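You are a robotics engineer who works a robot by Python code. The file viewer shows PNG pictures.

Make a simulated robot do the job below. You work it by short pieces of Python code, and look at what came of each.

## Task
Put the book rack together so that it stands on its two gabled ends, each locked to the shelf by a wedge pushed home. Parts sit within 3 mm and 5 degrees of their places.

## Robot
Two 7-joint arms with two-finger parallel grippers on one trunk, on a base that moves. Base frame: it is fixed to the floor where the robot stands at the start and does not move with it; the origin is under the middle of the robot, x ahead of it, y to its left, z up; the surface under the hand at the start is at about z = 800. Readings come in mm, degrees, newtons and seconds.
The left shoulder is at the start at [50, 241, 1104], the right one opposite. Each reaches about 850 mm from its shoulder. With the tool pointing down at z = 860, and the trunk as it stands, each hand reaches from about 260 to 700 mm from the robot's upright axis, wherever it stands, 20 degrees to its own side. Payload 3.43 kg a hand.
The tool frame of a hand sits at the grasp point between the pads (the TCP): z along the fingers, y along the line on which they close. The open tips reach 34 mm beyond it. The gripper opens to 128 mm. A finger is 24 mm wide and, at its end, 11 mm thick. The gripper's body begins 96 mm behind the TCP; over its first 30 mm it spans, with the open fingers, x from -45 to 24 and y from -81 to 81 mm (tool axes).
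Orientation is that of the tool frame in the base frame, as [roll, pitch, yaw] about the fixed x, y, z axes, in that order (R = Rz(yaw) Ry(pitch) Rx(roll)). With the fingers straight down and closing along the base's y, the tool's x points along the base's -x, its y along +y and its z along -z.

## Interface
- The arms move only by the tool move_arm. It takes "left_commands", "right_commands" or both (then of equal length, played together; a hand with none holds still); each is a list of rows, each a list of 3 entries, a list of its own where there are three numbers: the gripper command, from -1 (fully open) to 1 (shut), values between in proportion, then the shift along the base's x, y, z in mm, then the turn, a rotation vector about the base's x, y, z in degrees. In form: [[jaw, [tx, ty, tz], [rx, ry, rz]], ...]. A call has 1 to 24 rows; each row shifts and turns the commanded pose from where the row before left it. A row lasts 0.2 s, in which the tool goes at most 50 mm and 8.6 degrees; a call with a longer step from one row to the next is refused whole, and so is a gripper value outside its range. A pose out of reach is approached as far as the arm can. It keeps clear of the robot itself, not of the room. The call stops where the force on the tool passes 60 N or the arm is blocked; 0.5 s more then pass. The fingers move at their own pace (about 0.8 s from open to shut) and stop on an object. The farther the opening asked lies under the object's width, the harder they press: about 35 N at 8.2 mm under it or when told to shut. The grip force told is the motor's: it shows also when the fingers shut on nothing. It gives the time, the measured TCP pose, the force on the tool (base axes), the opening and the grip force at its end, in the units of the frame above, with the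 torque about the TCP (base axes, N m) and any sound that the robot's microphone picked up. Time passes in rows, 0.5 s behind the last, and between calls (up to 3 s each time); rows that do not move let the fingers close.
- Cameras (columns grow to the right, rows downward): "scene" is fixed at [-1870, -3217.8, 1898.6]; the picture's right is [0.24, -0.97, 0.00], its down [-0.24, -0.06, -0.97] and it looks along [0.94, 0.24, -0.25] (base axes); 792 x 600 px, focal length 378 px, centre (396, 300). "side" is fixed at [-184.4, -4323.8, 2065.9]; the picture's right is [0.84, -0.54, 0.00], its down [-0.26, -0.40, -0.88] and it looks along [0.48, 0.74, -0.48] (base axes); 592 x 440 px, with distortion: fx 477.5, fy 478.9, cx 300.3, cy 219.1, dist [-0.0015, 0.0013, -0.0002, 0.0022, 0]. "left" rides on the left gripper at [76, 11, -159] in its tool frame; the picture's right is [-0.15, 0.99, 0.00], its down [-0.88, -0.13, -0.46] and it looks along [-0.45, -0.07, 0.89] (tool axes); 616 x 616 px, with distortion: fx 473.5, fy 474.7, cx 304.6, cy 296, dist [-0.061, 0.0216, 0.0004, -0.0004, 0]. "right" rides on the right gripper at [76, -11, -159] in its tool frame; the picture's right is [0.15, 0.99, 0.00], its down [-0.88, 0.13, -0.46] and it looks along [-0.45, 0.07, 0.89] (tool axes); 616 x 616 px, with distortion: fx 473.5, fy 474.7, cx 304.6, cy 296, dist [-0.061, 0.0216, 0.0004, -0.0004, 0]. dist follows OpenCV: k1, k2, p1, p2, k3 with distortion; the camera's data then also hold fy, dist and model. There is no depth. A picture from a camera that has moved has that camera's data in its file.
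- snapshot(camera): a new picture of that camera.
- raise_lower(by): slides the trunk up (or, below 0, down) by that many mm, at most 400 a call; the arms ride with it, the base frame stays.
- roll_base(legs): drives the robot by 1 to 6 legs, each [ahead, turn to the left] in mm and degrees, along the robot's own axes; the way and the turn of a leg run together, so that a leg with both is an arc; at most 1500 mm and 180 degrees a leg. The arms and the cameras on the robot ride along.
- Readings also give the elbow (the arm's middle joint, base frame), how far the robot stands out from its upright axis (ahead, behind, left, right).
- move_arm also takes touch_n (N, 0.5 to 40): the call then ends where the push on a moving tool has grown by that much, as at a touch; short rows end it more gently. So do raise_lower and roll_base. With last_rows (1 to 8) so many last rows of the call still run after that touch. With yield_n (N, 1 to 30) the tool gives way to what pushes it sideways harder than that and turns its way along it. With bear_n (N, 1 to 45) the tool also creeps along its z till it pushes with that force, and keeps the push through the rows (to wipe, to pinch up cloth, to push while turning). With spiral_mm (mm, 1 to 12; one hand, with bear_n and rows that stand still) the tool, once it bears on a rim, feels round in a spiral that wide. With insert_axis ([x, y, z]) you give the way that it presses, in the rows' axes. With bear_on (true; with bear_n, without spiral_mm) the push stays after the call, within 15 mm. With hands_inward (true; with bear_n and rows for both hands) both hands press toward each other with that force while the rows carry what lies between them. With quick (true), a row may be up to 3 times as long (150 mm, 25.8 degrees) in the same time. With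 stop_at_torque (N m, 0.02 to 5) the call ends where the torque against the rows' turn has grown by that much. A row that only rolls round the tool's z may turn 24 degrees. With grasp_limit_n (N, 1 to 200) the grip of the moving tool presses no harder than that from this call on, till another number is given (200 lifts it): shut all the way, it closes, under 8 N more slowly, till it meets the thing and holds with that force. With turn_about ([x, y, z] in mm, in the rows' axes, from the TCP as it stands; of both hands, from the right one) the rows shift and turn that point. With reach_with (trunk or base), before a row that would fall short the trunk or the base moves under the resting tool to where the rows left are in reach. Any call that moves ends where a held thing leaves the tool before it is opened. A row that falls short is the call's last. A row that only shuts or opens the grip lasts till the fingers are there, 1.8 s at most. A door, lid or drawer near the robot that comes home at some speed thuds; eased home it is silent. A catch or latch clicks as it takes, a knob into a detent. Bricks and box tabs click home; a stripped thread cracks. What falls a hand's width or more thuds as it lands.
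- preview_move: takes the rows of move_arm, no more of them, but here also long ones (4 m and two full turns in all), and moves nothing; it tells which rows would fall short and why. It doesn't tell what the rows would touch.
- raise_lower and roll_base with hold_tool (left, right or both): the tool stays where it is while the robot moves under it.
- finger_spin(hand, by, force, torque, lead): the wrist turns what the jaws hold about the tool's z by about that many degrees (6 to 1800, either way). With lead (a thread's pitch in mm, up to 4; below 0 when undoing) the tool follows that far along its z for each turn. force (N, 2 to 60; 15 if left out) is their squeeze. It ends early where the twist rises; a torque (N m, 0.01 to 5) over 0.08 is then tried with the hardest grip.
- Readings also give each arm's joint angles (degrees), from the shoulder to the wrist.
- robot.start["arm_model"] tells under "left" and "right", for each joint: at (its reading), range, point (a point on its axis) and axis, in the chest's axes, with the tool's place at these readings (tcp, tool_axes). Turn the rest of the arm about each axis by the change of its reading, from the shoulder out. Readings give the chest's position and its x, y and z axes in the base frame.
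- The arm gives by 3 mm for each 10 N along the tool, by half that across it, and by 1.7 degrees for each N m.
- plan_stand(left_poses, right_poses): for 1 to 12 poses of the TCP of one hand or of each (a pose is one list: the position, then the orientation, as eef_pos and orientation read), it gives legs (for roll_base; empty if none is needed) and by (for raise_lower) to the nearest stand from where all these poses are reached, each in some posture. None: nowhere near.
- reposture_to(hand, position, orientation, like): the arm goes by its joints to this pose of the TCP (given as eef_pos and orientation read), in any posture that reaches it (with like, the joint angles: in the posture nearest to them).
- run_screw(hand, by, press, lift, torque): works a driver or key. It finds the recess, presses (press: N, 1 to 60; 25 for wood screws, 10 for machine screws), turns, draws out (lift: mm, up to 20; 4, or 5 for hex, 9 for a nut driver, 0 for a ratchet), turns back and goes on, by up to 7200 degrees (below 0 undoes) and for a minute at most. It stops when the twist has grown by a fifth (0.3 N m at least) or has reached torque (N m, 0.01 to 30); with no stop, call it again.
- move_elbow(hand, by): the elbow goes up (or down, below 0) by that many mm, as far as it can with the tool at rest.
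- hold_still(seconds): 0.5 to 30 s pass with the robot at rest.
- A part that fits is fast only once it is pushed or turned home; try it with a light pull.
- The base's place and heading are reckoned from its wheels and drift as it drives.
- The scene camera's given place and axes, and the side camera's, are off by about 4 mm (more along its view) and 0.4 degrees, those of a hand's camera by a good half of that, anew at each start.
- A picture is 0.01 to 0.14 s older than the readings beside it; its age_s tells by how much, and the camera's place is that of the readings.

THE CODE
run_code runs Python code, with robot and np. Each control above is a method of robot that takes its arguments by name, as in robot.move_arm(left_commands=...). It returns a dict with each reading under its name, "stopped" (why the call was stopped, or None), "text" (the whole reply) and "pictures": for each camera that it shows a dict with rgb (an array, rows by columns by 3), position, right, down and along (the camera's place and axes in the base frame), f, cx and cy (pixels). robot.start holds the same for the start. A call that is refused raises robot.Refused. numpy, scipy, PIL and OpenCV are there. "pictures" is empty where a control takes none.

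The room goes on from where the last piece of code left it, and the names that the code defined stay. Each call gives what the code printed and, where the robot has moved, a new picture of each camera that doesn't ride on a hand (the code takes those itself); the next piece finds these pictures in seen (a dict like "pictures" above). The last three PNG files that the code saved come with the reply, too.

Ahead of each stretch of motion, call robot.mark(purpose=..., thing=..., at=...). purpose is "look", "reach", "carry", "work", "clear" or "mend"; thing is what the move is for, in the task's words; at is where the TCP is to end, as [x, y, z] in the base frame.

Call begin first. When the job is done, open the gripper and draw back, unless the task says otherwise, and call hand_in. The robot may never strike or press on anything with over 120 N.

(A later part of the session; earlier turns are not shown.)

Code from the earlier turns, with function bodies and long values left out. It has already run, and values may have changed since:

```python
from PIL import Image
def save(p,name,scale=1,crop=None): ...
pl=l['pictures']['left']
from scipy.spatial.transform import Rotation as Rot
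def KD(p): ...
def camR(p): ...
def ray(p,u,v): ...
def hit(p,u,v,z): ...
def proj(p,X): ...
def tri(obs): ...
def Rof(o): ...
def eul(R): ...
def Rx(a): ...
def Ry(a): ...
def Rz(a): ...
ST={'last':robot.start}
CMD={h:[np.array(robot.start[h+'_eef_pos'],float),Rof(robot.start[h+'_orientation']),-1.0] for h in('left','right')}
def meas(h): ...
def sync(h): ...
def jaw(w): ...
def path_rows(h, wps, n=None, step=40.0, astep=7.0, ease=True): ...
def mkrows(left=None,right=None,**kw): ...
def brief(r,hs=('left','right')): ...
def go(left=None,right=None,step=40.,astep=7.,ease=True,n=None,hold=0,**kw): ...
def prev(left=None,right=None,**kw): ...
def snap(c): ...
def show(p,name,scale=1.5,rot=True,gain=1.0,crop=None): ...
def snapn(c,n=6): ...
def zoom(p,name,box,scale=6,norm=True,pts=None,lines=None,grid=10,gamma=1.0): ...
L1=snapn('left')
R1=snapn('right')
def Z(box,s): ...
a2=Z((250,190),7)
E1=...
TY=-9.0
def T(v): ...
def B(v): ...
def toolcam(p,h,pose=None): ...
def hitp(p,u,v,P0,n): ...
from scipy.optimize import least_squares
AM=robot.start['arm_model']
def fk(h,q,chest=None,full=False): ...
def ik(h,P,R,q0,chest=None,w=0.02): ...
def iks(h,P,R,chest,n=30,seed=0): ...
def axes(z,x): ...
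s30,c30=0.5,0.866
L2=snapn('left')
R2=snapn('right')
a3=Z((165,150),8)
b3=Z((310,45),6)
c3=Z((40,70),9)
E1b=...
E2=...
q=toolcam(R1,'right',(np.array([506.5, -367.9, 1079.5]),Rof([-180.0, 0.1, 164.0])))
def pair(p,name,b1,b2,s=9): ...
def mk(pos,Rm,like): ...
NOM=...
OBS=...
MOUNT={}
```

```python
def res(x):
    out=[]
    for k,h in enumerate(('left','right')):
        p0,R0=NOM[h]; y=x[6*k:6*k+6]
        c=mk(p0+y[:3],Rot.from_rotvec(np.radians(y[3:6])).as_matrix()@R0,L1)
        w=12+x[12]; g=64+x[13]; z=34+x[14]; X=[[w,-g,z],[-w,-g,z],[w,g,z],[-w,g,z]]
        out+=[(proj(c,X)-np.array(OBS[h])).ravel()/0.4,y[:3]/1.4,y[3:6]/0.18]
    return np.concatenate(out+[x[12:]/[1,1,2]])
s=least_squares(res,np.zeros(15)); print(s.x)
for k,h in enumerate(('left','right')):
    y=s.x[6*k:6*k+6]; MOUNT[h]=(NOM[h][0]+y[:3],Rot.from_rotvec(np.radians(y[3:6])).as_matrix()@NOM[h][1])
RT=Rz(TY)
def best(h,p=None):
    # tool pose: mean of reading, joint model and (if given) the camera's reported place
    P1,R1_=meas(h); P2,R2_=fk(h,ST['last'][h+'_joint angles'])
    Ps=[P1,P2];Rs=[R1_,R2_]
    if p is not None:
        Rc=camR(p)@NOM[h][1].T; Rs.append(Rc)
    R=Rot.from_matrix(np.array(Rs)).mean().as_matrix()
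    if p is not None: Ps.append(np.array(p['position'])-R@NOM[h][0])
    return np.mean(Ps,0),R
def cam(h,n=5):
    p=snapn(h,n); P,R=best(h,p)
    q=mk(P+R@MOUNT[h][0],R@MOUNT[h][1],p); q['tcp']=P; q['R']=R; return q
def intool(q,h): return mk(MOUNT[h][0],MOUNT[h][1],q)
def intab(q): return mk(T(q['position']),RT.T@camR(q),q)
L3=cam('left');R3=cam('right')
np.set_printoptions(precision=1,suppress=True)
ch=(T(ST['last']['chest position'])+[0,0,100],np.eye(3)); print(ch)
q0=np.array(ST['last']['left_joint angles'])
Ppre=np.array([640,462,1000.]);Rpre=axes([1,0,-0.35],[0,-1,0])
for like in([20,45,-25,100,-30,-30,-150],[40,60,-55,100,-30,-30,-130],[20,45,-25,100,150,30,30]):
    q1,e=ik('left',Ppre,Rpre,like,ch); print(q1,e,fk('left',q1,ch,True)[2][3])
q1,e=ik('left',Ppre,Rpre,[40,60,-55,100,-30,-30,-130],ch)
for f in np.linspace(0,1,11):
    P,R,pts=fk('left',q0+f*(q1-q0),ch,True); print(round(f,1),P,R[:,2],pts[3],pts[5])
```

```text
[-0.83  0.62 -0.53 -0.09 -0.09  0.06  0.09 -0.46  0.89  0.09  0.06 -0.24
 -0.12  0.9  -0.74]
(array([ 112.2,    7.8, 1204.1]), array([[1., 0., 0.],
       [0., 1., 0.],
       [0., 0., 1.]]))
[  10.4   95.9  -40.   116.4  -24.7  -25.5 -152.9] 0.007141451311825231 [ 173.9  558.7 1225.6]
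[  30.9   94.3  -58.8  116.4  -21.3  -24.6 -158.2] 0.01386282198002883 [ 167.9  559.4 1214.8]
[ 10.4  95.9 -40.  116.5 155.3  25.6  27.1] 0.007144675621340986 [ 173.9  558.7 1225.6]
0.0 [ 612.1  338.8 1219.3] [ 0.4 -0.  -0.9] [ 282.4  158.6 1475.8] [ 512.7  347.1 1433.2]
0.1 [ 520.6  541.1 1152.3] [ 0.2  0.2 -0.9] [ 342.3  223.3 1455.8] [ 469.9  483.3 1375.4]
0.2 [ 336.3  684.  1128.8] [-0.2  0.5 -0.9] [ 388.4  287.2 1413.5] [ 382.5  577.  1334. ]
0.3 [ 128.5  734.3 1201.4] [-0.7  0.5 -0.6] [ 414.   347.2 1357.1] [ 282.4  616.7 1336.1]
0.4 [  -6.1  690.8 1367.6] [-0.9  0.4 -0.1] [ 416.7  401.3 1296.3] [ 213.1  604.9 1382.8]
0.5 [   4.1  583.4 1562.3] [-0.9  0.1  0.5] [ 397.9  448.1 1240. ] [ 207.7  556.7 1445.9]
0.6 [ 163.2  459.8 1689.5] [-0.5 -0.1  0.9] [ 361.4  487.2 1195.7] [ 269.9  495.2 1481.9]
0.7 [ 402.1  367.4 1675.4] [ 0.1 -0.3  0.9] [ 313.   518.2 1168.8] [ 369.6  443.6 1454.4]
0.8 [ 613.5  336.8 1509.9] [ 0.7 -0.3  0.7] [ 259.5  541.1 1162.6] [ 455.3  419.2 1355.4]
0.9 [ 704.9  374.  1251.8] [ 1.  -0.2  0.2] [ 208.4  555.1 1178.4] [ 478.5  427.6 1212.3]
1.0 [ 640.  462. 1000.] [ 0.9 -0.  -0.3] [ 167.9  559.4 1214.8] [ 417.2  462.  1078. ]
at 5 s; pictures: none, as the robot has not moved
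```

```python
def pv(h,wps,dz=0,start=None):
    p,R=start if start else (CMD[h][0],CMD[h][1]); rows=[]
    for i,(P,Rn) in enumerate(wps):
        P=B(P)-[0,0,dz]; Rn=RT@Rn
        rows.append([-1,[float(x) for x in P-p],[float(x) for x in np.degrees(Rot.from_matrix(Rn@R.T).as_rotvec())]]); p,R=P,Rn
    r=robot.preview_move(**{h+'_commands':rows}); print(r['text']); return r
Hs=axes([1,0,-0.05],[0,-1,0]); Hu=axes([1,0,0],[0,0,1]); Wp=axes([c30,0,-s30],[0,0,1]); Wi=axes([s30,0,-c30],[-1,0,0])
Wmid=axes([0.7,0,-0.7],[0,-1,0]); Wmid2=axes([0.7,0,-0.7],[0,1,0])
seq=[([660,462,1000],axes([1,0,-0.35],[0,-1,0])),([700,462,885],Hs),([790,462,880],Hs),([770,440,950],Hs),([650,80,905],Hu),([650,20,895],Hu),([600,200,960],Wp),([660,370,830],Wp),([650,300,950],Wp),([640,180,980],Wmid2),([640,40,960],Wi)]
r=pv('left',seq,100); print({k:v for k,v in r.items() if k not in('text',)})
for like in([20,45,-25,100,150,30,30],):
    for Ppre in ([680,462,960],[700,462,1000],[720,440,1050]):
        Ppre=np.array(Ppre,float)
        for el in([20,45,-25,100,130,30,40],[30,20,10,100,100,30,80],[50,0,50,100,100,50,120]):
            q1,e=ik('left',Ppre,Hs,el,ch); print(Ppre,q1,round(e,1),fk('left',q1,ch,True)[2][3])
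```

```text
left hand would fall short: row 2, 3, 4, 5, 6, 7, 8, 9, 10, 11 (row 2: joint 3, 5 at its end (1 is at the shoulder); short by 49.0 mm and 6.0 degrees; another posture of the arm reaches the last pose; with reach_with the robot looks for a place from which the rows are in reach)
{'stopped': None, 'left hand would fall short': 'row 2, 3, 4, 5, 6, 7, 8, 9, 10, 11 (row 2: joint 3, 5 at its end (1 is at the shoulder); short by 49.0 mm and 6.0 degrees; another posture of the arm reaches the last pose; with reach_with the robot looks for a place from which the rows are in reach)', 'pictures': {}}
[680. 462. 960.] [ -0.6  70.3 -26.8 100.  112.2  26.8  46.1] 0.0 [ 178.9  537.8 1090.9]
[680. 462. 960.] [ -7.6  33.1  13.3 100.   61.3 -12.1  63.2] 0.0 [147.4 422.2 946.6]
[680. 462. 960.] [ 99.   10.1 146.   99.9 163.   95.1 120.8] 12.0 [ 464.2  314.4 1234.9]
[ 700.  462. 1000.] [  5.6  72.6 -27.5 101.6 125.   23.9  36.2] 0.0 [ 189.8  542.  1104.6]
[ 700.  462. 1000.] [ -1.3  31.6  15.4 101.6  52.4 -20.7  70.6] 0.0 [175.5 415.7 942.4]
[ 700.  462. 1000.] [105.2   8.3 146.  101.5 163.   90.6 120.9] 1.8 [ 460.9  304.8 1268.1]
[ 720.  440. 1050.] [ 20.5  74.9 -36.7 105.7 146.   25.7  18.9] 0.0 [ 209.5  545.2 1123.4]
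[ 720.  440. 1050.] [  6.8  28.1  15.5 105.6  40.8 -31.3  78.9] 0.0 [213.6 399.8 937.4]
[ 720.  440. 1050.] [113.5   3.1 145.5 105.6 163.   85.1 122.2] 0.0 [ 452.   276.9 1312.2]
at 5 s; pictures: scene, side
```

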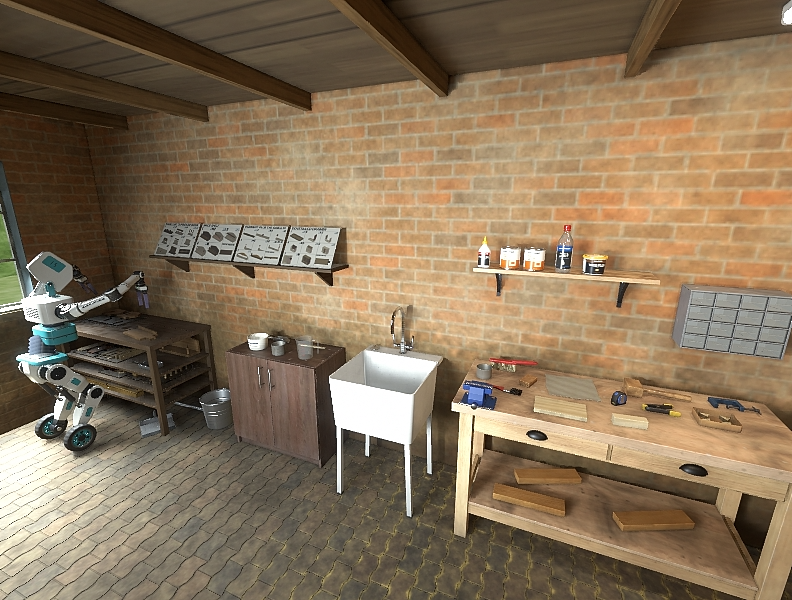

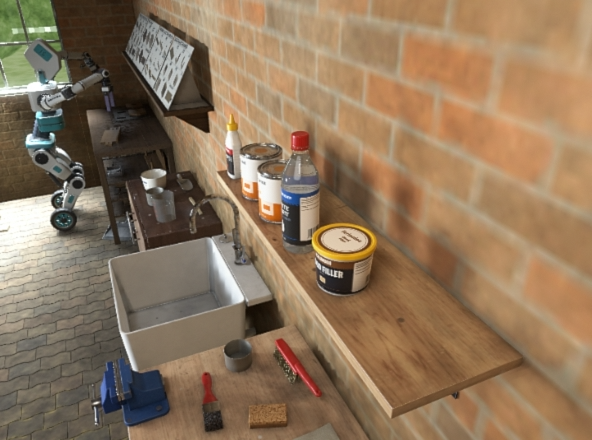

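```python
def sweep(h,P,R,ch,psis=(-30,0,20,40,60,80,100),q0=None):
    sg=1 if h=='left' else -1
    S=ch[0]+ch[1]@np.array([50,sg*241.2,0]); Wc=np.array(P)-236*R[:,2]
    d=Wc-S; D=np.linalg.norm(d); u=d/D; a=(310.5**2-300.8**2+D*D)/(2*D); rr=np.sqrt(max(310.5**2-a*a,0))
    e1=np.array([0,0,-1.]);e1-=u*(e1@u);e1/=np.linalg.norm(e1); e2=np.cross(u,e1)
    if e2[1]*sg<0 and abs(u[1])<0.9: e2=-e2
    out=[]
    q=np.array([20,20,-10,90,0,-40,0.]) if q0 is None else q0
    for ps in psis:
        E=S+a*u+rr*(np.cos(np.radians(ps))*e1+np.sin(np.radians(ps))*e2)
        def f(q):
            p,r,pts=fk(h,q,ch,True); return np.concatenate([p-P,5*np.degrees(Rot.from_matrix(r@R.T).as_rotvec()),0.3*(pts[3]-E)])
        q=least_squares(f,q).x; qq=q.copy()
        w=lambda x:(x+180)%360-180
        qq=w(qq); alt=qq.copy(); alt[4]=w(alt[4]+180);alt[5]*=-1;alt[6]=w(alt[6]+180)
        if qq[5]>0: qq,alt=alt,qq
        out.append((ps,qq,alt,E))
    return out
Hs=axes([1,0,-0.05],[0,-1,0])
keys={'end1 pre':([700,462,885],Hs),'end1 pick':([790,462,880],Hs),'end2 pre':([700,235,885],Hs),'end2 pick':([790,235,880],Hs),'place':([630,20,895],Rz(-15)@Hu),'wedge1':([665,370,830],Wp),'wedge2':([650,205,830],Rz(-15)@Wp),'wins':([640,40,960],Rz(-15)@Rx(-10)@Wi),'wins b':([700,40,960],Rz(-15)@Rx(-10)@axes([-s30,0,-c30],[1,0,0]))}
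for k,(P,R) in keys.items():
    print(k)
    for ps,a,b,E in sweep('left',np.array(P,float),R,ch): print('  ',ps,a.round(),b[4:].round(),E.round())
```

```text
end1 pre
   -30 [ 22.  -8.  58.  84.  65. -55.   1.] [-115.   55. -179.] [286. 221. 921.]
   0 [  7.   5.  35.  84.  81. -36.   9.] [ -99.   36. -171.] [218. 289. 901.]
   20 [  1.  17.  21.  84.  95. -22.  10.] [ -85.   22. -170.] [187. 346. 910.]
   40 [ -2.  30.   7.  84. 127.  -9.  -7.] [-53.   9. 173.] [172. 404. 935.]
   60 [  -2.   43.   -8.   84. -126.   -9. -101.] [54.  9. 79.] [174. 457. 974.]
   80 [   4.   55.  -28.   84.  -95.  -22. -118.] [85. 22. 62.] [ 193.  498. 1021.]
   100 [  22.   65.  -59.   84.  -81.  -36. -117.] [99. 36. 63.] [ 227.  522. 1072.]
end1 pick
   -30 [ 32.  -0.  51.  62.  69. -44.  -7.] [-111.   44.  173.] [335. 264. 946.]
   0 [ 22.  12.  26.  62.  91. -28.  -2.] [-89.  28. 178.] [292. 320. 931.]
   20 [ 19.  21.  10.  62. 113. -18.  -8.] [-67.  18. 172.] [274. 364. 938.]
   40 [ 19.  31.  -7.  62. 159. -11. -38.] [-21.  11. 142.] [266. 407. 958.]
   60 [  22.   41.  -27.   62. -135.  -13.  -88.] [45. 13. 92.] [270. 444. 988.]
   80 [  31.   49.  -50.   62. -102.  -22. -104.] [78. 22. 76.] [ 285.  471. 1025.]
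   100 [  45.   53.  -79.   62.  -84.  -33. -105.] [96. 33. 75.] [ 309.  484. 1065.]
end2 pre
   -30 [ -0. -22.  18.  98.  60. -20.   9.] [-120.   20. -171.] [179. 140. 914.]
   0 [ -3.   0.  -3.  98. -20.  -8. 110.] [160.   8. -70.] [164. 249. 894.]
   20 [ -1.  15. -16.  98. -59. -19. 163.] [121.  19. -17.] [177. 323. 903.]
   40 [   6.   28.  -32.   98.  -62.  -32. -179.] [118.  32.   1.] [206. 386. 929.]
   60 [  18.   39.  -53.   98.  -59.  -45. -167.] [121.  45.  13.] [250. 433. 970.]
   80 [  36.   45.  -78.   98.  -53.  -58. -156.] [127.  58.  24.] [ 301.  456. 1019.]
   100 [  57.   45. -107.   98.  -45.  -70. -145.] [135.  70.  35.] [ 355.  454. 1072.]
end2 pick
   -30 [ 17. -18.  22.  77.  67. -16.  -1.] [-113.   16.  179.] [266. 158. 926.]
   0 [ 14.  -0.  -2.  77. -29.  -4. 119.] [151.   4. -61.] [254. 246. 908.]
   20 [ 16.  12. -18.  77. -66. -15. 172.] [114.  15.  -8.] [263. 305. 916.]
   40 [  21.   23.  -36.   77.  -65.  -26. -173.] [115.  26.   7.] [284. 357. 940.]
   60 [  31.   31.  -56.   77.  -59.  -38. -161.] [121.  38.  19.] [314. 395. 976.]
   80 [  45.   36.  -79.   77.  -51.  -48. -151.] [129.  48.  29.] [ 350.  415. 1021.]
   100 [  60.   35. -104.   77.  -42.  -57. -140.] [138.  57.  40.] [ 388.  413. 1068.]
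place
   -30 [-14. -17. -16.  99.  70.  -3.  90.] [-110.    3.  -90.] [110. 152. 914.]
   0 [  -4.    3.  -35.   99.  -79.  -20. -102.] [101.  20.  78.] [156. 254. 894.]
   20 [  6.  14. -50.  99. -73. -35. -94.] [107.  35.  86.] [207. 310. 903.]
   40 [ 19.  22. -67.  99. -66. -50. -86.] [114.  50.  94.] [267. 348. 929.]
   60 [ 35.  25. -87.  99. -58. -64. -77.] [122.  64. 103.] [330. 364. 969.]
   80 [  52.   23. -107.   99.  -49.  -76.  -68.] [131.  76. 112.] [ 387.  355. 1018.]
   100 [  66.   17. -125.   99.  -38.  -87.  -56.] [142.  87. 124.] [ 433.  323. 1071.]
wedge1
   -30 [ 14. -19.  44. 103.  23. -59. 124.] [-157.   59.  -56.] [246. 161. 918.]
   0 [  1.   0.  22. 103.  26. -49. 151.] [-154.   49.  -29.] [186. 259. 895.]
   20 [ -3.  15.  10. 103.  24. -42. 171.] [-156.   42.   -9.] [165. 334. 905.]
   40 [  -4.   31.   -3.  103.   18.  -37. -165.] [-162.   37.   15.] [162. 406. 936.]
   60 [  -1.   46.  -18.  103.    7.  -33. -138.] [-173.   33.   42.] [178. 467. 983.]
   80 [  11.   59.  -40.  103.   -5.  -33. -109.] [175.  33.  71.] [ 210.  509. 1041.]
   100 [ 41.  67. -80. 103. -16. -36. -81.] [164.  36.  99.] [ 256.  527. 1102.]
wedge2
   -30 [  0. -24.  21. 109.  21. -56. 128.] [-159.   56.  -52.] [181. 131. 917.]
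   0 [ -5.  -0.   2. 109.  20. -47. 158.] [-160.   47.  -22.] [157. 249. 894.]
   20 [  -3.   16.  -10.  109.   15.  -42. -180.] [-165.   42.    0.] [164. 330. 904.]
   40 [   2.   31.  -25.  109.    7.  -39. -155.] [-173.   39.   25.] [189. 402. 935.]
   60 [  13.   44.  -44.  109.   -2.  -38. -128.] [178.  38.  52.] [229. 456. 982.]
   80 [  34.   53.  -71.  109.  -11.  -40. -102.] [169.  40.  78.] [ 279.  486. 1040.]
   100 [  61.   54. -105.  109.  -18.  -44.  -78.] [162.  44. 102.] [ 333.  487. 1102.]
wins
   -30 [  27.  -34.   -1.  105.  -19. -104.  -13.] [161. 104. 167.] [294.  75. 984.]
   0 [  31.  -11.  -18.  105.    6. -107.   12.] [-174.  107. -168.] [333. 183. 953.]
   20 [  37.    3.  -30.  105.   22. -103.   28.] [-158.  103. -152.] [362. 256. 967.]
   40 [ 47.  16. -44. 105.  36. -95.  42.] [-144.   95. -138.] [ 391.  319. 1007.]
   60 [ 60.  25. -61. 105.  48. -84.  54.] [-132.   84. -126.] [ 416.  365. 1068.]
   80 [ 77.  30. -82. 105.  57. -71.  64.] [-123.   71. -116.] [ 433.  387. 1142.]
   100 [  95.   29. -103.  105.   66.  -57.   73.] [-114.   57. -107.] [ 441.  384. 1222.]
wins b
   -30 [  83.  -18.   15.    8.   -6. -113. -179.] [174. 113.   1.] [ 497.  145. 1182.]
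   0 [  83.  -18.   10.    8.   -1. -113. -178.] [179. 113.   2.] [ 497.  145. 1182.]
   20 [  83.  -17.    6.    8.    3. -113. -178.] [-177.  113.    2.] [ 497.  145. 1182.]
   40 [  83.  -17.    5.    8.    4. -113. -178.] [-176.  113.    2.] [ 497.  145. 1182.]
   60 [  83.  -17.    4.    8.    5. -113. -178.] [-175.  113.    2.] [ 497.  145. 1182.]
   80 [  83.  -17.    3.    8.    6. -113. -178.] [-174.  113.    2.] [ 497.  145. 1182.]
   100 [  83.  -17.    2.    8.    7. -113. -178.] [-173.  113.    2.] [ 497.  145. 1182.]
at 5 s; pictures: none, as the robot has not moved
```

```python
from scipy.optimize import minimize
rg=np.array(AM['left']['range'],float)
def legpts(a,b,n=9,ch_=None):
    return [fk('left',a+f*(b-a),ch_ or ch,True) for f in np.linspace(0,1,n)]
def dev(L):
    A,Bq=L[0][0],L[-1][0]; d=Bq-A; out=[]
    for P,_,_ in L:
        t=np.clip((P-A)@d/(d@d),0,1); out.append(np.linalg.norm(P-A-t*d))
    return np.array(out)
Pg=np.array([660,250,985.]);Rg=axes([1,0,-0.15],[0,-1,0])
for ps,qg,_,E in sweep('left',Pg,Rg,ch,psis=(70,80,90)):
    print(ps,qg,E,dev(legpts(q0,qg)).max())
qg=sweep('left',Pg,Rg,ch,psis=(80,))[0][1]
def cost(qm):
    L=legpts(q0,qm,7)+legpts(qm,qg,7)[1:]
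    Ps=np.array([x[0] for x in L]); Ws=np.array([x[2][5] for x in L]); Es=np.array([x[2][3] for x in L])
    c=np.linalg.norm(np.diff(Ps,axis=0),axis=1).sum()+0.5*np.linalg.norm(np.diff(Ws,axis=0),axis=1).sum()
    c+=0.5*(np.abs(qm-q0).max()+np.abs(qg-qm).max())+0.1*(np.abs(qm-q0).sum()+np.abs(qg-qm).sum())
    c+=3*np.maximum(Ps[:,1]-470,0).sum()+3*np.maximum(980-Ps[:,2],0).sum()+3*np.maximum(Ps[:,0]-800,0).sum()
    return c
bs=[]
for init in([85,0,40,100,0,0,0],[110,-15,80,100,40,60,100],[60,0,20,100,20,0,60],[100,-10,60,100,90,60,100]):
    s=minimize(cost,np.array(init,float),bounds=[(a+4,b-4) for a,b in rg],method='L-BFGS-B',options=dict(maxiter=60,eps=0.05)); bs.append((s.fun,s.x)); print(s.fun,s.x)
qm=min(bs,key=lambda x:x[0])[1]
for P,R,pts in legpts(q0,qm,7)+legpts(qm,qg,7)[1:]: print(P,R[:,2],pts[3],pts[5])
```

```text
70 [ 23.8  54.9 -53.3 123.9 -29.5 -57.4 174.7] [ 250.3  493.3 1033.9] 647.9663544013761
80 [  37.9   59.   -70.   123.9  -29.6  -61.9 -176.3] [ 275.3  505.1 1069.8] 685.4632094475
90 [  54.9   60.6  -89.7  123.9  -29.   -66.2 -167.6] [ 301.   509.2 1106.8] 727.9578594261413
2357.887077440716 [ 25.8 -19.   43.9 124.4  -5.2 111.   -3.9]
2360.632855228328 [ 19.3 -19.   41.3 125.5  -0.3 111.   -8.9]
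2193.3150569793384 [ 80.7 -19.   47.1  25.9  36.3 111.   29.2]
2221.2822215610267 [ 82.4 -19.   46.8  25.3  36.7 111.   83.7]
[ 612.1  338.8 1219.3] [ 0.4 -0.  -0.9] [ 282.4  158.6 1475.8] [ 512.7  347.1 1433.2]
[ 616.9  412.4 1226.4] [ 0.3  0.1 -0.9] [ 338.2  162.3 1444.9] [ 545.3  380.2 1449. ]
[ 615.4  462.8 1240.4] [ 0.1  0.3 -0.9] [ 385.4  164.9 1403. ] [ 583.4  383.7 1460.5]
[ 618.6  482.5 1256.4] [-0.1  0.5 -0.8] [ 422.3  166.2 1352.1] [ 632.9  354.9 1454.4]
[ 632.1  469.8 1262.8] [-0.2  0.7 -0.6] [ 447.5  166.1 1294.6] [ 689.5  298.2 1414.3]
[ 652.9  428.9 1246.8] [-0.4  0.9 -0.3] [ 459.7  164.7 1232.8] [ 738.2  224.7 1328.6]
[ 669.5  368.4 1200.2] [-0.4  0.9  0. ] [ 458.3  162.  1169.3] [ 757.2  149.3 1197.9]
[ 680.1  469.7 1358.4] [-0.3  0.8  0.6] [ 463.7  225.9 1133.5] [ 744.1  287.2 1223.1]
[ 701.8  411.  1481.2] [-0.   0.3  1. ] [ 451.7  289.6 1099.3] [ 703.1  345.  1254.6]
[ 759.4  280.3 1462.8] [ 0.4 -0.2  0.9] [ 423.7  351.4 1071.5] [ 661.5  331.7 1254.3]
[ 800.   193.7 1313.6] [ 0.8 -0.4  0.5] [ 382.3  409.3 1054.7] [ 615.9  287.1 1199.3]
[ 768.9  191.5 1125.8] [ 1.  -0.3  0.1] [ 331.3  461.4 1053.1] [ 542.1  253.5 1104.9]
[660. 250. 985.] [ 1.  -0.  -0.1] [ 275.4  505.1 1069.7] [ 426.6  250.  1020. ]
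at 5 s; pictures: none, as the robot has not moved
```

```python
from scipy.optimize import differential_evolution
def fkv(h,Q,c):
    m=AM[h]; N=len(Q); R=np.tile(np.eye(3),(N,1,1)); t=np.zeros((N,3)); pts=[]
    for i in range(7):
        a=np.array(m['axis'][i],float); a/=np.linalg.norm(a); p=np.array(m['point'][i],float)
        pts.append(R@p+t+c)
        K=np.array([[0,-a[2],a[1]],[a[2],0,-a[0]],[-a[1],a[0],0]]); th=np.radians(Q[:,i]-m['at'][i])[:,None,None]
        Ri=np.eye(3)+np.sin(th)*K+(1-np.cos(th))*(K@K)
        t=np.einsum('nij,nj->ni',R,p-Ri@p)+t; R=R@Ri
    return R@np.array(m['tcp'])+t+c,R@np.array(m['tool_axes'],float).T,pts
def plan(q0,qg,nm=1,seed=0):
    n=10; f=np.linspace(0,1,n+1)[1:]
    def cost(X):
        X=X.T; S=len(X); Wp_=[np.tile(q0,(S,1))]+[X[:,7*k:7*k+7] for k in range(nm)]+[np.tile(qg,(S,1))]
        Q=np.concatenate([Wp_[0][:,None]]+[Wp_[k][:,None]+f[None,:,None]*(Wp_[k+1]-Wp_[k])[:,None] for k in range(nm+1)],1)
        P,R,pts=fkv('left',Q.reshape(-1,7),ch[0]); P=P.reshape(S,-1,3); Wr=pts[5].reshape(S,-1,3)
        c=np.linalg.norm(np.diff(P,axis=1),axis=2).sum(1)+0.7*np.linalg.norm(np.diff(Wr,axis=1),axis=2).sum(1)
        c+=0.3*sum(np.abs(Wp_[k+1]-Wp_[k]).max(1) for k in range(nm+1))+0.15*sum(np.abs(Wp_[k+1]-Wp_[k]).sum(1) for k in range(nm+1))
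        c+=2*np.maximum(P[:,:,1]-480,0).sum(1)+2*np.maximum(960-P[:,:,2],0).sum(1)+2*np.maximum(P[:,:,0]-850,0).sum(1)
        return c
    s=differential_evolution(cost,[(a+6,b-6) for a,b in rg]*nm,vectorized=True,updating='deferred',maxiter=400,popsize=15,seed=seed,polish=False,tol=1e-4)
    return s.fun,s.x.reshape(nm,7)
Pg=np.array([690,455,965.]);Rg=axes([1,0,-0.1],[0,-1,0])
qg=sweep('left',Pg,Rg,ch,psis=(80,))[0][1]; print(qg)
for nm in(1,2):
    f_,qms=plan(q0,qg,nm); print(f_,qms)
    W_=[q0]+list(qms)+[qg]
    for k in range(nm+1):
        L=legpts(W_[k],W_[k+1],6); print(' dev',dev(L).max())
        for P,R,pts in L: print('   ',P,R[:,2],pts[3],pts[5])
```

```text
[  -4.1   63.3  -14.7  101.3  -48.7  -17.8 -159.2]
2078.90228502484 [[ 43.6 -17.   57.1 104.2  10.3 109.    5.6]]
 dev 149.95582821514571
    [ 612.1  338.8 1219.3] [ 0.4 -0.  -0.9] [ 282.4  158.6 1475.8] [ 512.7  347.1 1433.2]
    [ 512.9  428.1 1100.2] [-0.1  0.1 -1. ] [ 377.6  164.7 1411.3] [ 533.7  409.9 1334.6]
    [ 390.7  480.  1066.7] [-0.6  0.1 -0.8] [ 440.9  169.4 1315.5] [ 527.   451.5 1257.3]
    [ 303.   490.1 1100. ] [-0.9  0.1 -0.4] [ 463.2  172.7 1202.9] [ 515.2  468.8 1200.9]
    [ 274.6  461.  1150.4] [-1.  0. -0.] [ 441.2  174.4 1090. ] [ 510.6  460.5 1150.7]
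    [ 288.2  402.1 1170.4] [-0.9 -0.1  0.3] [377.9 174.5 993.4] [ 508.3  427.9 1089.2]
 dev 263.14349203672066
    [ 288.2  402.1 1170.4] [-0.9 -0.1  0.3] [377.9 174.5 993.4] [ 508.3  427.9 1089.2]
    [ 355.3  438.6 1301.2] [-0.6 -0.1  0.8] [348.1 257.6 955.4] [ 501.4  459.5 1117. ]
    [ 498.7  401.9 1353.5] [-0.  -0.3  1. ] [301.3 339.1 941.4] [ 504.3  462.7 1125.6]
    [ 645.5  360.9 1271.8] [ 0.6 -0.4  0.7] [248.8 413.7 955.4] [ 507.8  452.  1103.2]
    [ 715.3  377.9 1107. ] [ 0.9 -0.3  0.2] [202.  476.6 996.5] [ 495.8  444.5 1051.6]
    [690. 455. 965.] [ 1.  -0.  -0.1] [ 171.2  523.7 1059.4] [455.2 455.  988.5]
1548.2480347479177 [[ 80.6 -17.   82.6  29.5   4.  108.9  34. ]
 [ 25.1 -16.9  38.7  81.9 -32.8  44.2 -35.8]]
 dev 73.63886088207744
    [ 612.1  338.8 1219.3] [ 0.4 -0.  -0.9] [ 282.4  158.6 1475.8] [ 512.7  347.1 1433.2]
    [ 610.8  403.4 1193.4] [ 0.2  0.2 -1. ] [ 350.2  163.7 1436.1] [ 571.4  366.8 1423.2]
    [ 602.   454.5 1180.4] [-0.1  0.4 -0.9] [ 405.   168.2 1380.1] [ 632.3  364.2 1396.3]
    [ 600.   479.9 1179.5] [-0.4  0.6 -0.7] [ 443.2  172.  1311.7] [ 692.8  336.7 1342.5]
    [ 613.3  470.3 1176.3] [-0.5  0.8 -0.3] [ 462.2  175.1 1235.6] [ 740.8  286.8 1252.4]
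    [ 636.1  423.1 1149.7] [-0.5  0.9  0.1] [ 460.7  177.4 1157. ] [ 756.3  221.5 1124.9]
 dev 58.9787426338777
    [ 636.1  423.1 1149.7] [-0.5  0.9  0.1] [ 460.7  177.4 1157. ] [ 756.3  221.5 1124.9]
    [ 639.4  465.  1147. ] [-0.4  0.8  0.4] [ 447.   176.9 1103.4] [ 728.3  268.7 1050.7]
    [ 651.2  480.1 1151.3] [-0.2  0.7  0.7] [ 423.5  175.9 1053.1] [689.3 305.  997.7]
    [ 670.5  470.7 1149.4] [0.1 0.6 0.8] [ 391.1  174.5 1007.8] [646.  327.6 963.4]
    [ 690.4  443.4 1133.9] [0.4 0.5 0.8] [350.7 172.8 969.3] [602.3 335.2 943.6]
    [ 702.3  406.5 1104.9] [0.6 0.3 0.7] [303.6 170.7 938.9] [559.5 328.4 933.9]
 dev 39.672146954619556
    [ 702.3  406.5 1104.9] [0.6 0.3 0.7] [303.6 170.7 938.9] [559.5 328.4 933.9]
    [ 721.2  426.9 1113.9] [0.8 0.1 0.6] [281.1 253.7 917.2] [543.9 392.6 962. ]
    [ 734.7  430.7 1100.8] [0.9 0.  0.5] [249.8 335.9 919.1] [527.7 427.7 987.5]
    [ 737.1  430.4 1065.6] [ 1.  -0.1  0.3] [216.6 411.7 945.1] [ 510.5  442.2 1000.8]
    [ 722.9  436.5 1016. ] [ 1.  -0.   0.1] [188.5 475.8 993.4] [487.8 447.7 999.5]
    [690. 455. 965.] [ 1.  -0.  -0.1] [ 171.2  523.7 1059.4] [455.2 455.  988.5]
at 5 s; pictures: none, as the robot has not moved
```

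```python
def plan2(q0,qg,inits,wdir=3.0):
    n=10; f=np.linspace(0,1,n+1)[1:]; nm=len(inits)
    def cost(X):
        X=X.T; S=len(X); Wp_=[np.tile(q0,(S,1))]+[X[:,7*k:7*k+7] for k in range(nm)]+[np.tile(qg,(S,1))]
        Q=np.concatenate([Wp_[0][:,None]]+[Wp_[k][:,None]+f[None,:,None]*(Wp_[k+1]-Wp_[k])[:,None] for k in range(nm+1)],1)
        P,R,pts=fkv('left',Q.reshape(-1,7),ch[0]); P=P.reshape(S,-1,3); Wr=pts[5].reshape(S,-1,3); Zs=R[:,:,2].reshape(S,-1,3)
        c=np.linalg.norm(np.diff(P,axis=1),axis=2).sum(1)+0.7*np.linalg.norm(np.diff(Wr,axis=1),axis=2).sum(1)+wdir*57.3*np.linalg.norm(np.diff(Zs,axis=1),axis=2).sum(1)
        c+=0.3*sum(np.abs(Wp_[k+1]-Wp_[k]).max(1) for k in range(nm+1))+0.15*sum(np.abs(Wp_[k+1]-Wp_[k]).sum(1) for k in range(nm+1))
        c+=2*np.maximum(P[:,:,1]-480,0).sum(1)+2*np.maximum(960-P[:,:,2],0).sum(1)+2*np.maximum(P[:,:,0]-850,0).sum(1)
        return c
    lo=np.tile(rg[:,0]+6,nm);hi=np.tile(rg[:,1]-6,nm); m=np.array(inits,float).ravel(); sg=np.ones(7*nm)*15; rs=np.random.RandomState(0)
    C=np.diag(sg**2)
    for it in range(120):
        X=np.clip(rs.multivariate_normal(m,C,300),lo,hi); c=cost(X.T); E=X[np.argsort(c)[:40]]
        C=0.6*C+0.4*((E-m).T@(E-m)/40); m=E.mean(0)
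    return cost(m[:,None])[0],m.reshape(nm,7)
Pg=np.array([700,455,940.]);Rg=axes([1,0,-0.07],[0,-1,0])
qg=sweep('left',Pg,Rg,ch,psis=(80,))[0][1]; print(qg)
for inits in([[100,-15,100,100,-60,-40,-20]],[[120,-15,120,80,0,0,60]],[[60,-15,70,100,0,-30,0]],[[150,-17,140,90,-20,-10,40],[50,-15,70,95,0,-50,0]],[[130,-17,130,70,40,-30,40],[40,-15,60,90,30,-50,0]]):
    f_,qms=plan2(q0,qg,inits); print('cost',f_,qms)
    W_=[q0]+list(qms)+[qg]
    for k in range(len(inits)+1):
        L=legpts(W_[k],W_[k+1],5); print(' dev',dev(L).max())
        for P,R,pts in L[1:]: print('   ',P,R[:,2],pts[3],pts[5])
```

```text
[   1.2   60.7  -22.    95.   -67.1  -19.  -142.5]
cost 3100.755553362008 [[ 44.  -17.   61.  102.5   2.7 109.   11.7]]
 dev 141.8971089548586
    [ 479.9  444.3 1083.4] [-0.2  0.1 -1. ] [ 396.7  165.8 1389.9] [ 537.6  419.4 1310.8]
    [ 336.8  490.6 1081.7] [-0.8  0.1 -0.6] [ 457.5  171.1 1260.7] [ 526.6  460.7 1218.7]
    [ 278.1  471.1 1149.9] [-1.  0.  0.] [ 451.   174.3 1117.9] [ 514.   466.6 1148.2]
    [ 301.1  397.5 1182.5] [-0.9 -0.2  0.5] [378.6 175.1 994. ] [ 505.   436.9 1070.5]
 dev 280.6314540569927
    [ 425.7  419.1 1330.5] [-0.4 -0.2  0.9] [344.7 275.  954.1] [ 511.2  466.2 1115.6]
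    [ 625.2  358.9 1305.1] [ 0.4 -0.4  0.8] [289.2 370.5 948. ] [ 526.5  453.6 1112.8]
    [ 737.2  362.8 1111. ] [ 0.9 -0.3  0.3] [229.9 453.  979.9] [ 522.   437.5 1049. ]
    [700.  455.  939.9] [ 1.  -0.  -0.1] [ 184.   515.5 1046.1] [464.5 455.  956.4]
cost 2815.5236878813043 [[ 69.3 -17.   49.3  12.4  23.4 109.   35.9]]
 dev 151.54731111123948
    [ 625.6  446.6 1222.5] [ 0.2  0.3 -0.9] [ 374.3  166.3 1415.3] [ 584.5  379.2 1444.9]
    [ 640.1  487.3 1233.5] [-0.1  0.6 -0.8] [ 437.2  171.4 1325.9] [ 674.2  335.5 1411. ]
    [ 677.9  445.2 1209.1] [-0.3  0.9 -0.3] [ 463.1  173.6 1219.5] [ 752.9  231.2 1274.6]
    [ 699.7  341.6 1102.2] [-0.1  0.9  0.3] [ 448.2  172.9 1110. ] [ 733.7  118.5 1033.3]
 dev 159.7743571811416
    [ 745.5  475.  1169.6] [0.2 0.5 0.9] [ 417.2  272.5 1028.4] [698.6 360.1 968.9]
    [ 796.8  474.9 1133. ] [ 0.8 -0.1  0.6] [343.1 368.7 981.8] [617.7 491.  980.2]
    [ 784.7  479.1 1010.9] [ 1.  -0.1  0.1] [254.3 452.3 988. ] [550.7 502.8 991.7]
    [700.  455.  939.9] [ 1.  -0.  -0.1] [ 184.   515.5 1046.1] [464.5 455.  956.4]
cost 2815.523689027741 [[ 69.3 -17.   49.3  12.4  23.4 109.   35.9]]
 dev 151.54731507619468
    [ 625.6  446.6 1222.5] [ 0.2  0.3 -0.9] [ 374.3  166.3 1415.3] [ 584.5  379.2 1444.9]
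    [ 640.1  487.3 1233.5] [-0.1  0.6 -0.8] [ 437.2  171.4 1325.9] [ 674.2  335.5 1411. ]
    [ 677.9  445.2 1209.1] [-0.3  0.9 -0.3] [ 463.1  173.6 1219.5] [ 752.9  231.2 1274.6]
    [ 699.7  341.6 1102.2] [-0.1  0.9  0.3] [ 448.2  172.9 1110. ] [ 733.7  118.5 1033.3]
 dev 159.77434973085616
    [ 745.5  475.  1169.6] [0.2 0.5 0.9] [ 417.2  272.5 1028.4] [698.6 360.1 968.9]
    [ 796.8  474.9 1133. ] [ 0.8 -0.1  0.6] [343.1 368.7 981.8] [617.7 491.  980.2]
    [ 784.7  479.1 1010.9] [ 1.  -0.1  0.1] [254.3 452.3 988. ] [550.7 502.8 991.7]
    [700.  455.  939.9] [ 1.  -0.  -0.1] [ 184.   515.5 1046.1] [464.5 455.  956.4]
cost 2210.012817804579 [[ 78.9 -17.  125.   55.6  81.  -46.8  18.3]
 [ 33.8 -17.   34.   73.8  34.   -7.6 -72.6]]
 dev 93.22801199395288
    [ 732.9  419.4 1173.6] [ 0.6  0.3 -0.8] [ 368.4  162.6 1419.6] [ 595.9  346.9 1351.6]
    [ 815.8  470.7 1125.8] [ 0.7  0.6 -0.5] [ 430.4  166.4 1337.2] [ 655.4  340.1 1239.4]
    [ 853.4  481.6 1067.6] [ 0.7  0.7 -0.2] [ 460.6  170.3 1238.3] [ 679.8  325.9 1103.7]
    [835.6 456.8 994.7] [0.7 0.6 0.2] [ 455.5  174.  1134.7] [659.5 304.3 956.5]
 dev 41.21319398521513
    [837.2 478.  972.2] [0.9 0.5 0.1] [ 439.9  177.1 1085. ] [633.2 361.9 947.8]
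    [836.2 479.  960. ] [0.9 0.4 0. ] [ 415.6  177.2 1039.6] [621.4 381.3 959.7]
    [838.4 447.8 965.1] [ 0.9  0.4 -0. ] [383.1 174.4 999. ] [620.9 356.5 973.1]
    [840.7 366.4 981.7] [0.9 0.3 0. ] [342.5 169.1 964.2] [617.5 290.2 973.9]
 dev 81.18164620032664
    [ 814.4  444.3 1002.1] [0.9 0.3 0.1] [312.9 268.9 933.3] [590.4 371.5 986.2]
    [ 785.8  476.9 1006.4] [1.  0.3 0.1] [267.3 366.2 936.4] [559.  413.3 992.2]
    [752.  476.1 988. ] [1.  0.2 0. ] [219.8 451.3 975.5] [519.9 434.1 980.2]
    [700.  455.  939.9] [ 1.  -0.  -0.1] [ 184.   515.5 1046.1] [464.5 455.  956.4]
cost 2210.012500067588 [[ 78.9 -17.  125.   55.6  81.  -46.8  18.1]
 [ 33.8 -17.   34.   73.8  34.   -7.6 -72.8]]
 dev 93.22625359092854
    [ 732.9  419.4 1173.6] [ 0.6  0.3 -0.8] [ 368.4  162.6 1419.6] [ 595.9  346.9 1351.6]
    [ 815.8  470.7 1125.8] [ 0.7  0.6 -0.5] [ 430.4  166.4 1337.2] [ 655.4  340.1 1239.4]
    [ 853.4  481.6 1067.6] [ 0.7  0.7 -0.2] [ 460.6  170.3 1238.3] [ 679.8  325.9 1103.8]
    [835.6 456.8 994.7] [0.7 0.6 0.2] [ 455.5  174.  1134.7] [659.6 304.3 956.6]
 dev 41.19740565150061
    [837.2 478.  972.2] [0.9 0.5 0.1] [ 439.9  177.1 1085. ] [633.2 361.9 947.8]
    [836.2 479.  960. ] [0.9 0.4 0. ] [ 415.6  177.2 1039.6] [621.4 381.3 959.7]
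    [838.4 447.8 965.1] [ 0.9  0.4 -0. ] [383.1 174.4 999. ] [620.9 356.5 973.1]
    [840.7 366.4 981.7] [0.9 0.3 0. ] [342.5 169.1 964.2] [617.5 290.2 973.9]
 dev 81.18714689706397
    [ 814.4  444.3 1002.1] [0.9 0.3 0.1] [312.9 268.9 933.3] [590.5 371.5 986.2]
    [ 785.8  476.9 1006.4] [1.  0.3 0.1] [267.3 366.2 936.4] [559.  413.3 992.2]
    [752.  476.1 988. ] [1.  0.2 0. ] [219.8 451.3 975.5] [519.9 434.1 980.2]
    [700.  455.  939.9] [ 1.  -0.  -0.1] [ 184.   515.5 1046.1] [464.5 455.  956.4]
at 5 s; pictures: none, as the robot has not moved
```

```python
robot.mark(purpose='reach',thing='first gabled end',at=[float(x) for x in B([700,455,950])])
r=robot.raise_lower(by=100); ST['last']=r; brief(r); sync('left');sync('right')
ch=(T(r['chest position']),RT.T@np.array(r['chest axes']).T); print(ch)
q0=np.array(r['left_joint angles'])
Pg=np.array([700,455,950.]);Rg=axes([1,0,-0.07],[0,-1,0])
qg=sweep('left',Pg,Rg,ch,psis=(85,))[0][1]; print(qg)
for inits in([[60,-15,90,60,70,-40,0]],[[50,-15,55,60,45,-15,-40]],[[79,-17,125,55,81,-47,18],[34,-17,34,74,34,-8,-72]]):
    f_,qms=plan2(q0,qg,inits); print('cost',f_,qms)
    W_=[q0]+list(qms)+[qg]
    for k in range(len(inits)+1):
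        L=legpts(W_[k],W_[k+1],5); print(' dev',dev(L).max())
        for P,R,pts in L[1:]: print('   ',P,R[:,2],pts[3],pts[5])
L4=cam('left'); zoom(L4,'a.png',(0,0,616,420),2.4,norm=85,grid=20)
```

```text
t 6.5 stopped: None
  left [658.6, 239.4, 1218.2] [180.0, 25.0, 165.9] F [-0.3, 0.0, 0.9] T [-0.03, 0.0, -0.02] open 128.0 grip 0.0 q [159.0, -19.3, 140.2, 98.1, 48.6, 62.0, 126.8]
  right [553.2, -451.3, 1177.5] [-179.9, 0.2, 155.0] F [0.5, -0.1, 0.3] T [-0.02, -0.01, 0.0] open 128.2 grip 0.2 q [121.9, 49.1, -101.8, 72.1, -74.2, 108.1, -140.7]
(array([ 112.4,    9. , 1202.6]), array([[ 1., -0.,  0.],
       [ 0.,  1., -0.],
       [-0.,  0.,  1.]]))
[   4.1   65.   -27.2   96.9  -63.3  -22.3 -142.1]
cost 3318.639623547389 [[ 42.3 -17.   42.6  61.6 158.   -0.4  50.9]]
 dev 242.2598417557511
    [ 697.8  498.5 1180.9] [ 0.6  0.4 -0.8] [ 397.9  167.8 1387.5] [ 566.3  415.  1358.3]
    [ 756.5  589.7 1181.9] [ 0.6  0.7 -0.4] [ 458.   172.7 1257.6] [ 616.4  427.2 1280.1]
    [ 836.1  541.5 1136.2] [ 0.7  0.7 -0.1] [ 450.2  174.2 1114.2] [ 664.1  381.2 1156.5]
    [863.6 392.1 959.8] [ 0.9  0.4 -0. ] [375.3 172.6 990.2] [650.8 290.2 965.5]
 dev 116.47549703041798
    [ 830.7  479.8 1049.5] [0.9 0.3 0.2] [344.5 277.7 952.5] [615.2 402.  993.2]
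    [ 810.8  471.5 1039.6] [1.  0.1 0.1] [291.5 378.8 951.1] [ 577.5  445.2 1015.4]
    [766.9 482.7 984.4] [ 1.   0.1 -0.1] [234.  465.1 990.1] [ 534.   450.2 1003.9]
    [700.  455.  949.9] [ 1.  -0.  -0.1] [ 189.9  527.3 1065. ] [464.5 455.  966.4]
cost 2844.4032241964674 [[ 67.1 -17.   48.   10.9  22.9 109.   34.6]]
 dev 152.46562825894682
    [ 626.9  449.3 1219.3] [ 0.2  0.3 -0.9] [ 376.7  167.6 1411.6] [ 587.3  380.  1441.4]
    [ 643.1  488.8 1228.8] [-0.2  0.7 -0.7] [ 439.6  172.6 1319. ] [ 679.2  333.6 1402.9]
    [ 682.7  442.7 1199.1] [-0.3  0.9 -0.2] [ 463.5  174.7 1209.6] [ 755.9  226.  1257.1]
    [ 700.7  334.9 1082.8] [-0.1  0.9  0.3] [ 444.6  173.9 1098. ] [ 724.5  112.8 1006.7]
 dev 172.15593406154082
    [ 751.6  474.2 1160.9] [0.2 0.5 0.9] [ 414.4  279.  1023.4] [695.2 365.1 959.3]
    [ 801.9  475.  1135.1] [ 0.8 -0.1  0.6] [342.3 379.7 985. ] [619.3 496.3 987.2]
    [ 788.9  477.5 1020.7] [ 1.  -0.1  0.1] [256.6 465.5 999.5] [ 554.9  502.6 1003.7]
    [700.  455.  949.9] [ 1.  -0.  -0.1] [ 189.9  527.3 1065. ] [464.5 455.  966.4]
cost 2194.723312232066 [[ 78.8 -17.  126.1  56.   78.5 -48.4  16.5]
 [ 34.3 -17.   35.9  74.   38.5 -10.7 -73.6]]
 dev 93.78997634020996
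    [ 732.7  420.9 1169.9] [ 0.6  0.3 -0.8] [ 369.   163.7 1417.7] [ 596.5  347.4 1348. ]
    [ 815.6  471.5 1121.5] [ 0.7  0.6 -0.5] [ 430.8  167.5 1335.2] [ 655.4  340.1 1234.4]
    [ 853.3  480.6 1063.4] [ 0.7  0.7 -0.1] [ 460.8  171.3 1236.3] [ 678.5  325.8 1097.9]
    [835.3 453.  991.5] [0.8 0.6 0.2] [ 455.5  175.1 1132.7] [656.5 304.6 950.5]
 dev 41.726136078610836
    [834.6 477.7 969.7] [0.9 0.5 0.1] [ 440.1  178.2 1083.7] [630.  363.4 942.2]
    [834.  480.2 959.9] [0.9 0.4 0. ] [ 416.3  178.5 1038.8] [618.1 384.9 954.9]
    [837.6 449.2 964.8] [ 0.9  0.4 -0. ] [384.5 175.9 998.6] [618.  363.1 969.8]
    [841.4 370.4 978. ] [1.  0.3 0. ] [344.8 170.8 964.1] [616.2 299.8 972.8]
 dev 90.54808874731927
    [ 818.3  449.1 1011.6] [1.  0.3 0.1] [318.2 276.1 935.2] [592.7 380.8 998.7]
    [ 791.5  478.6 1022.7] [1.  0.3 0.1] [274.  377.7 942.3] [ 564.2  416.2 1010.7]
    [ 757.4  474.5 1003.9] [1.  0.2 0. ] [226.6 464.7 987.3] [525.3 432.2 995.9]
    [700.  455.  949.9] [ 1.  -0.  -0.1] [ 189.9  527.3 1065. ] [464.5 455.  966.4]
at 7 s; pictures: scene, side, a.png
```

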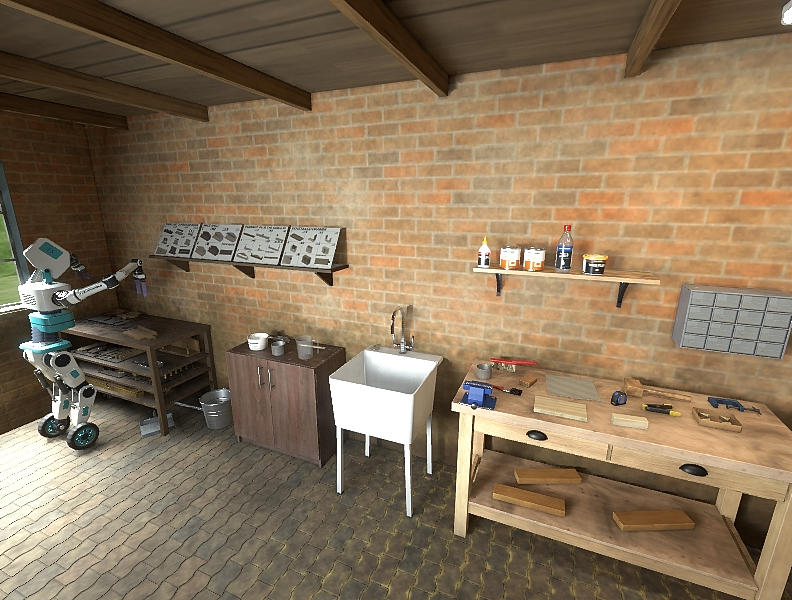

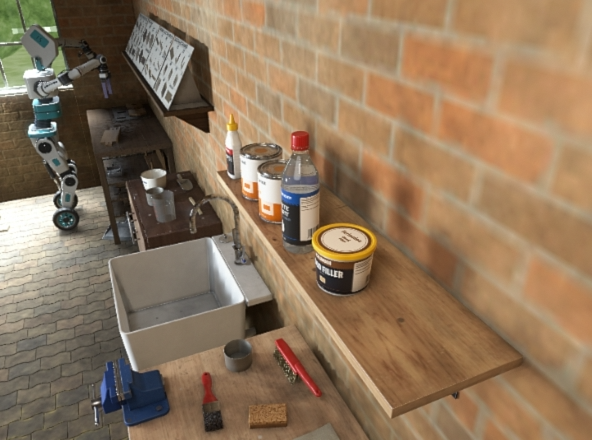

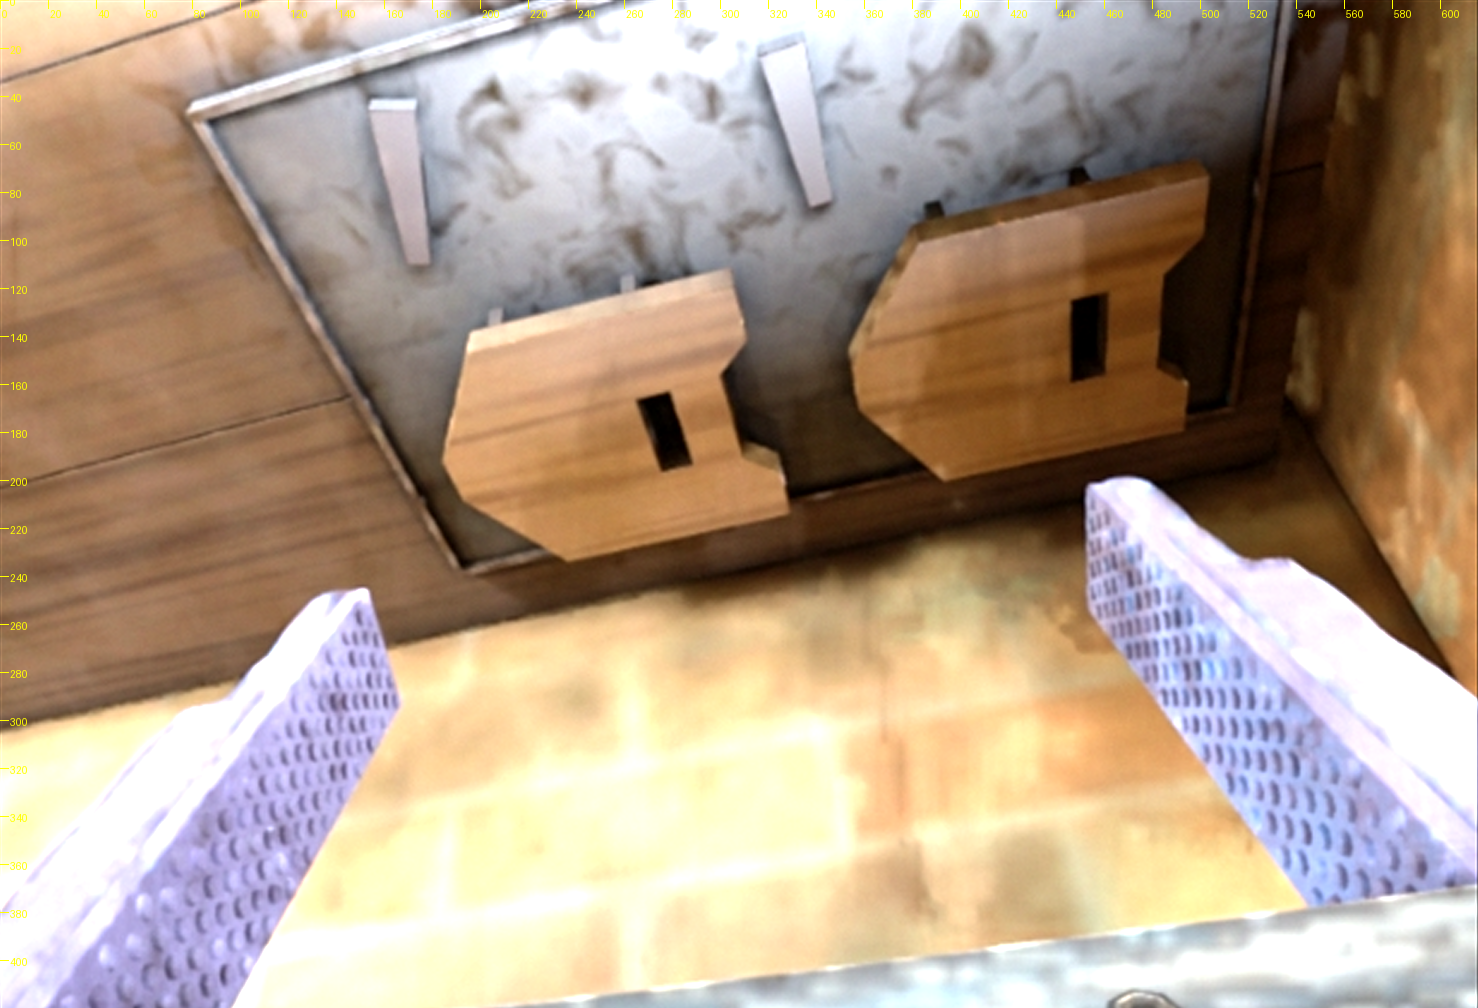

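```python
def repost(h,P,R,like):
    r=robot.reposture_to(hand=h,position=[float(x) for x in B(P)],orientation=[float(x) for x in eul(RT@R)],like=[float(x) for x in like])
    ST['last']=r; CMD[h][0]=B(P); CMD[h][1]=RT@R; brief(r,(h,)); print('  elbow',T(r[h+'_elbow']),'tcp',T(r[h+'_eef_pos']),'chest',r['chest position']); return r
W_=[q0]; legs=[]
for qm,d in zip(qms,([-20,-20,40],[-20,-20,40])):
    P,R=fk('left',qm,ch); P=P+d; q,e=ik('left',P,R,qm,ch); print(q,e); W_.append(q); legs.append((P,R,q))
W_.append(qg); legs.append((Pg,Rg,qg))
for k in range(3):
    L=legpts(W_[k],W_[k+1],9); Ps=np.array([x[0] for x in L]); print(dev(L).max(),Ps.min(0),Ps.max(0))
for P,R,q in legs:
    r=repost('left',P,R,q)
    if r['stopped'] or np.abs(np.array(r['left_joint angles'])-q).max()>25: print('off plan'); break
```

```text
[ 89.7 -22.  134.9  70.7  69.3 -52.1  21. ] 0.0076944380306204156
[ 32.3 -22.   33.3  85.7  13.3 -16.2 -50.5] 0.02865086094209525
69.89545303062674 [ 612.5  339.8 1031.5] [ 826.7  463.4 1217.1]
63.37843680101326 [810.2 350.4 998.9] [ 821.4  487.1 1031.5]
83.02991104112756 [700.  350.4 949.9] [ 821.4  455.  1050.9]
Traceback (most recent call last):
  File "code22", line 12, in <module>
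    r=repost('left',P,R,q)
  File "code22", line 3, in repost
    r=robot.reposture_to(hand=h,position=[float(x) for x in B(P)],orientation=[float(x) for x in eul(RT@R)],like=[float(x) for x in like])
Refused: it found no way there; nothing moved
at 7 s; pictures: scene, side
```

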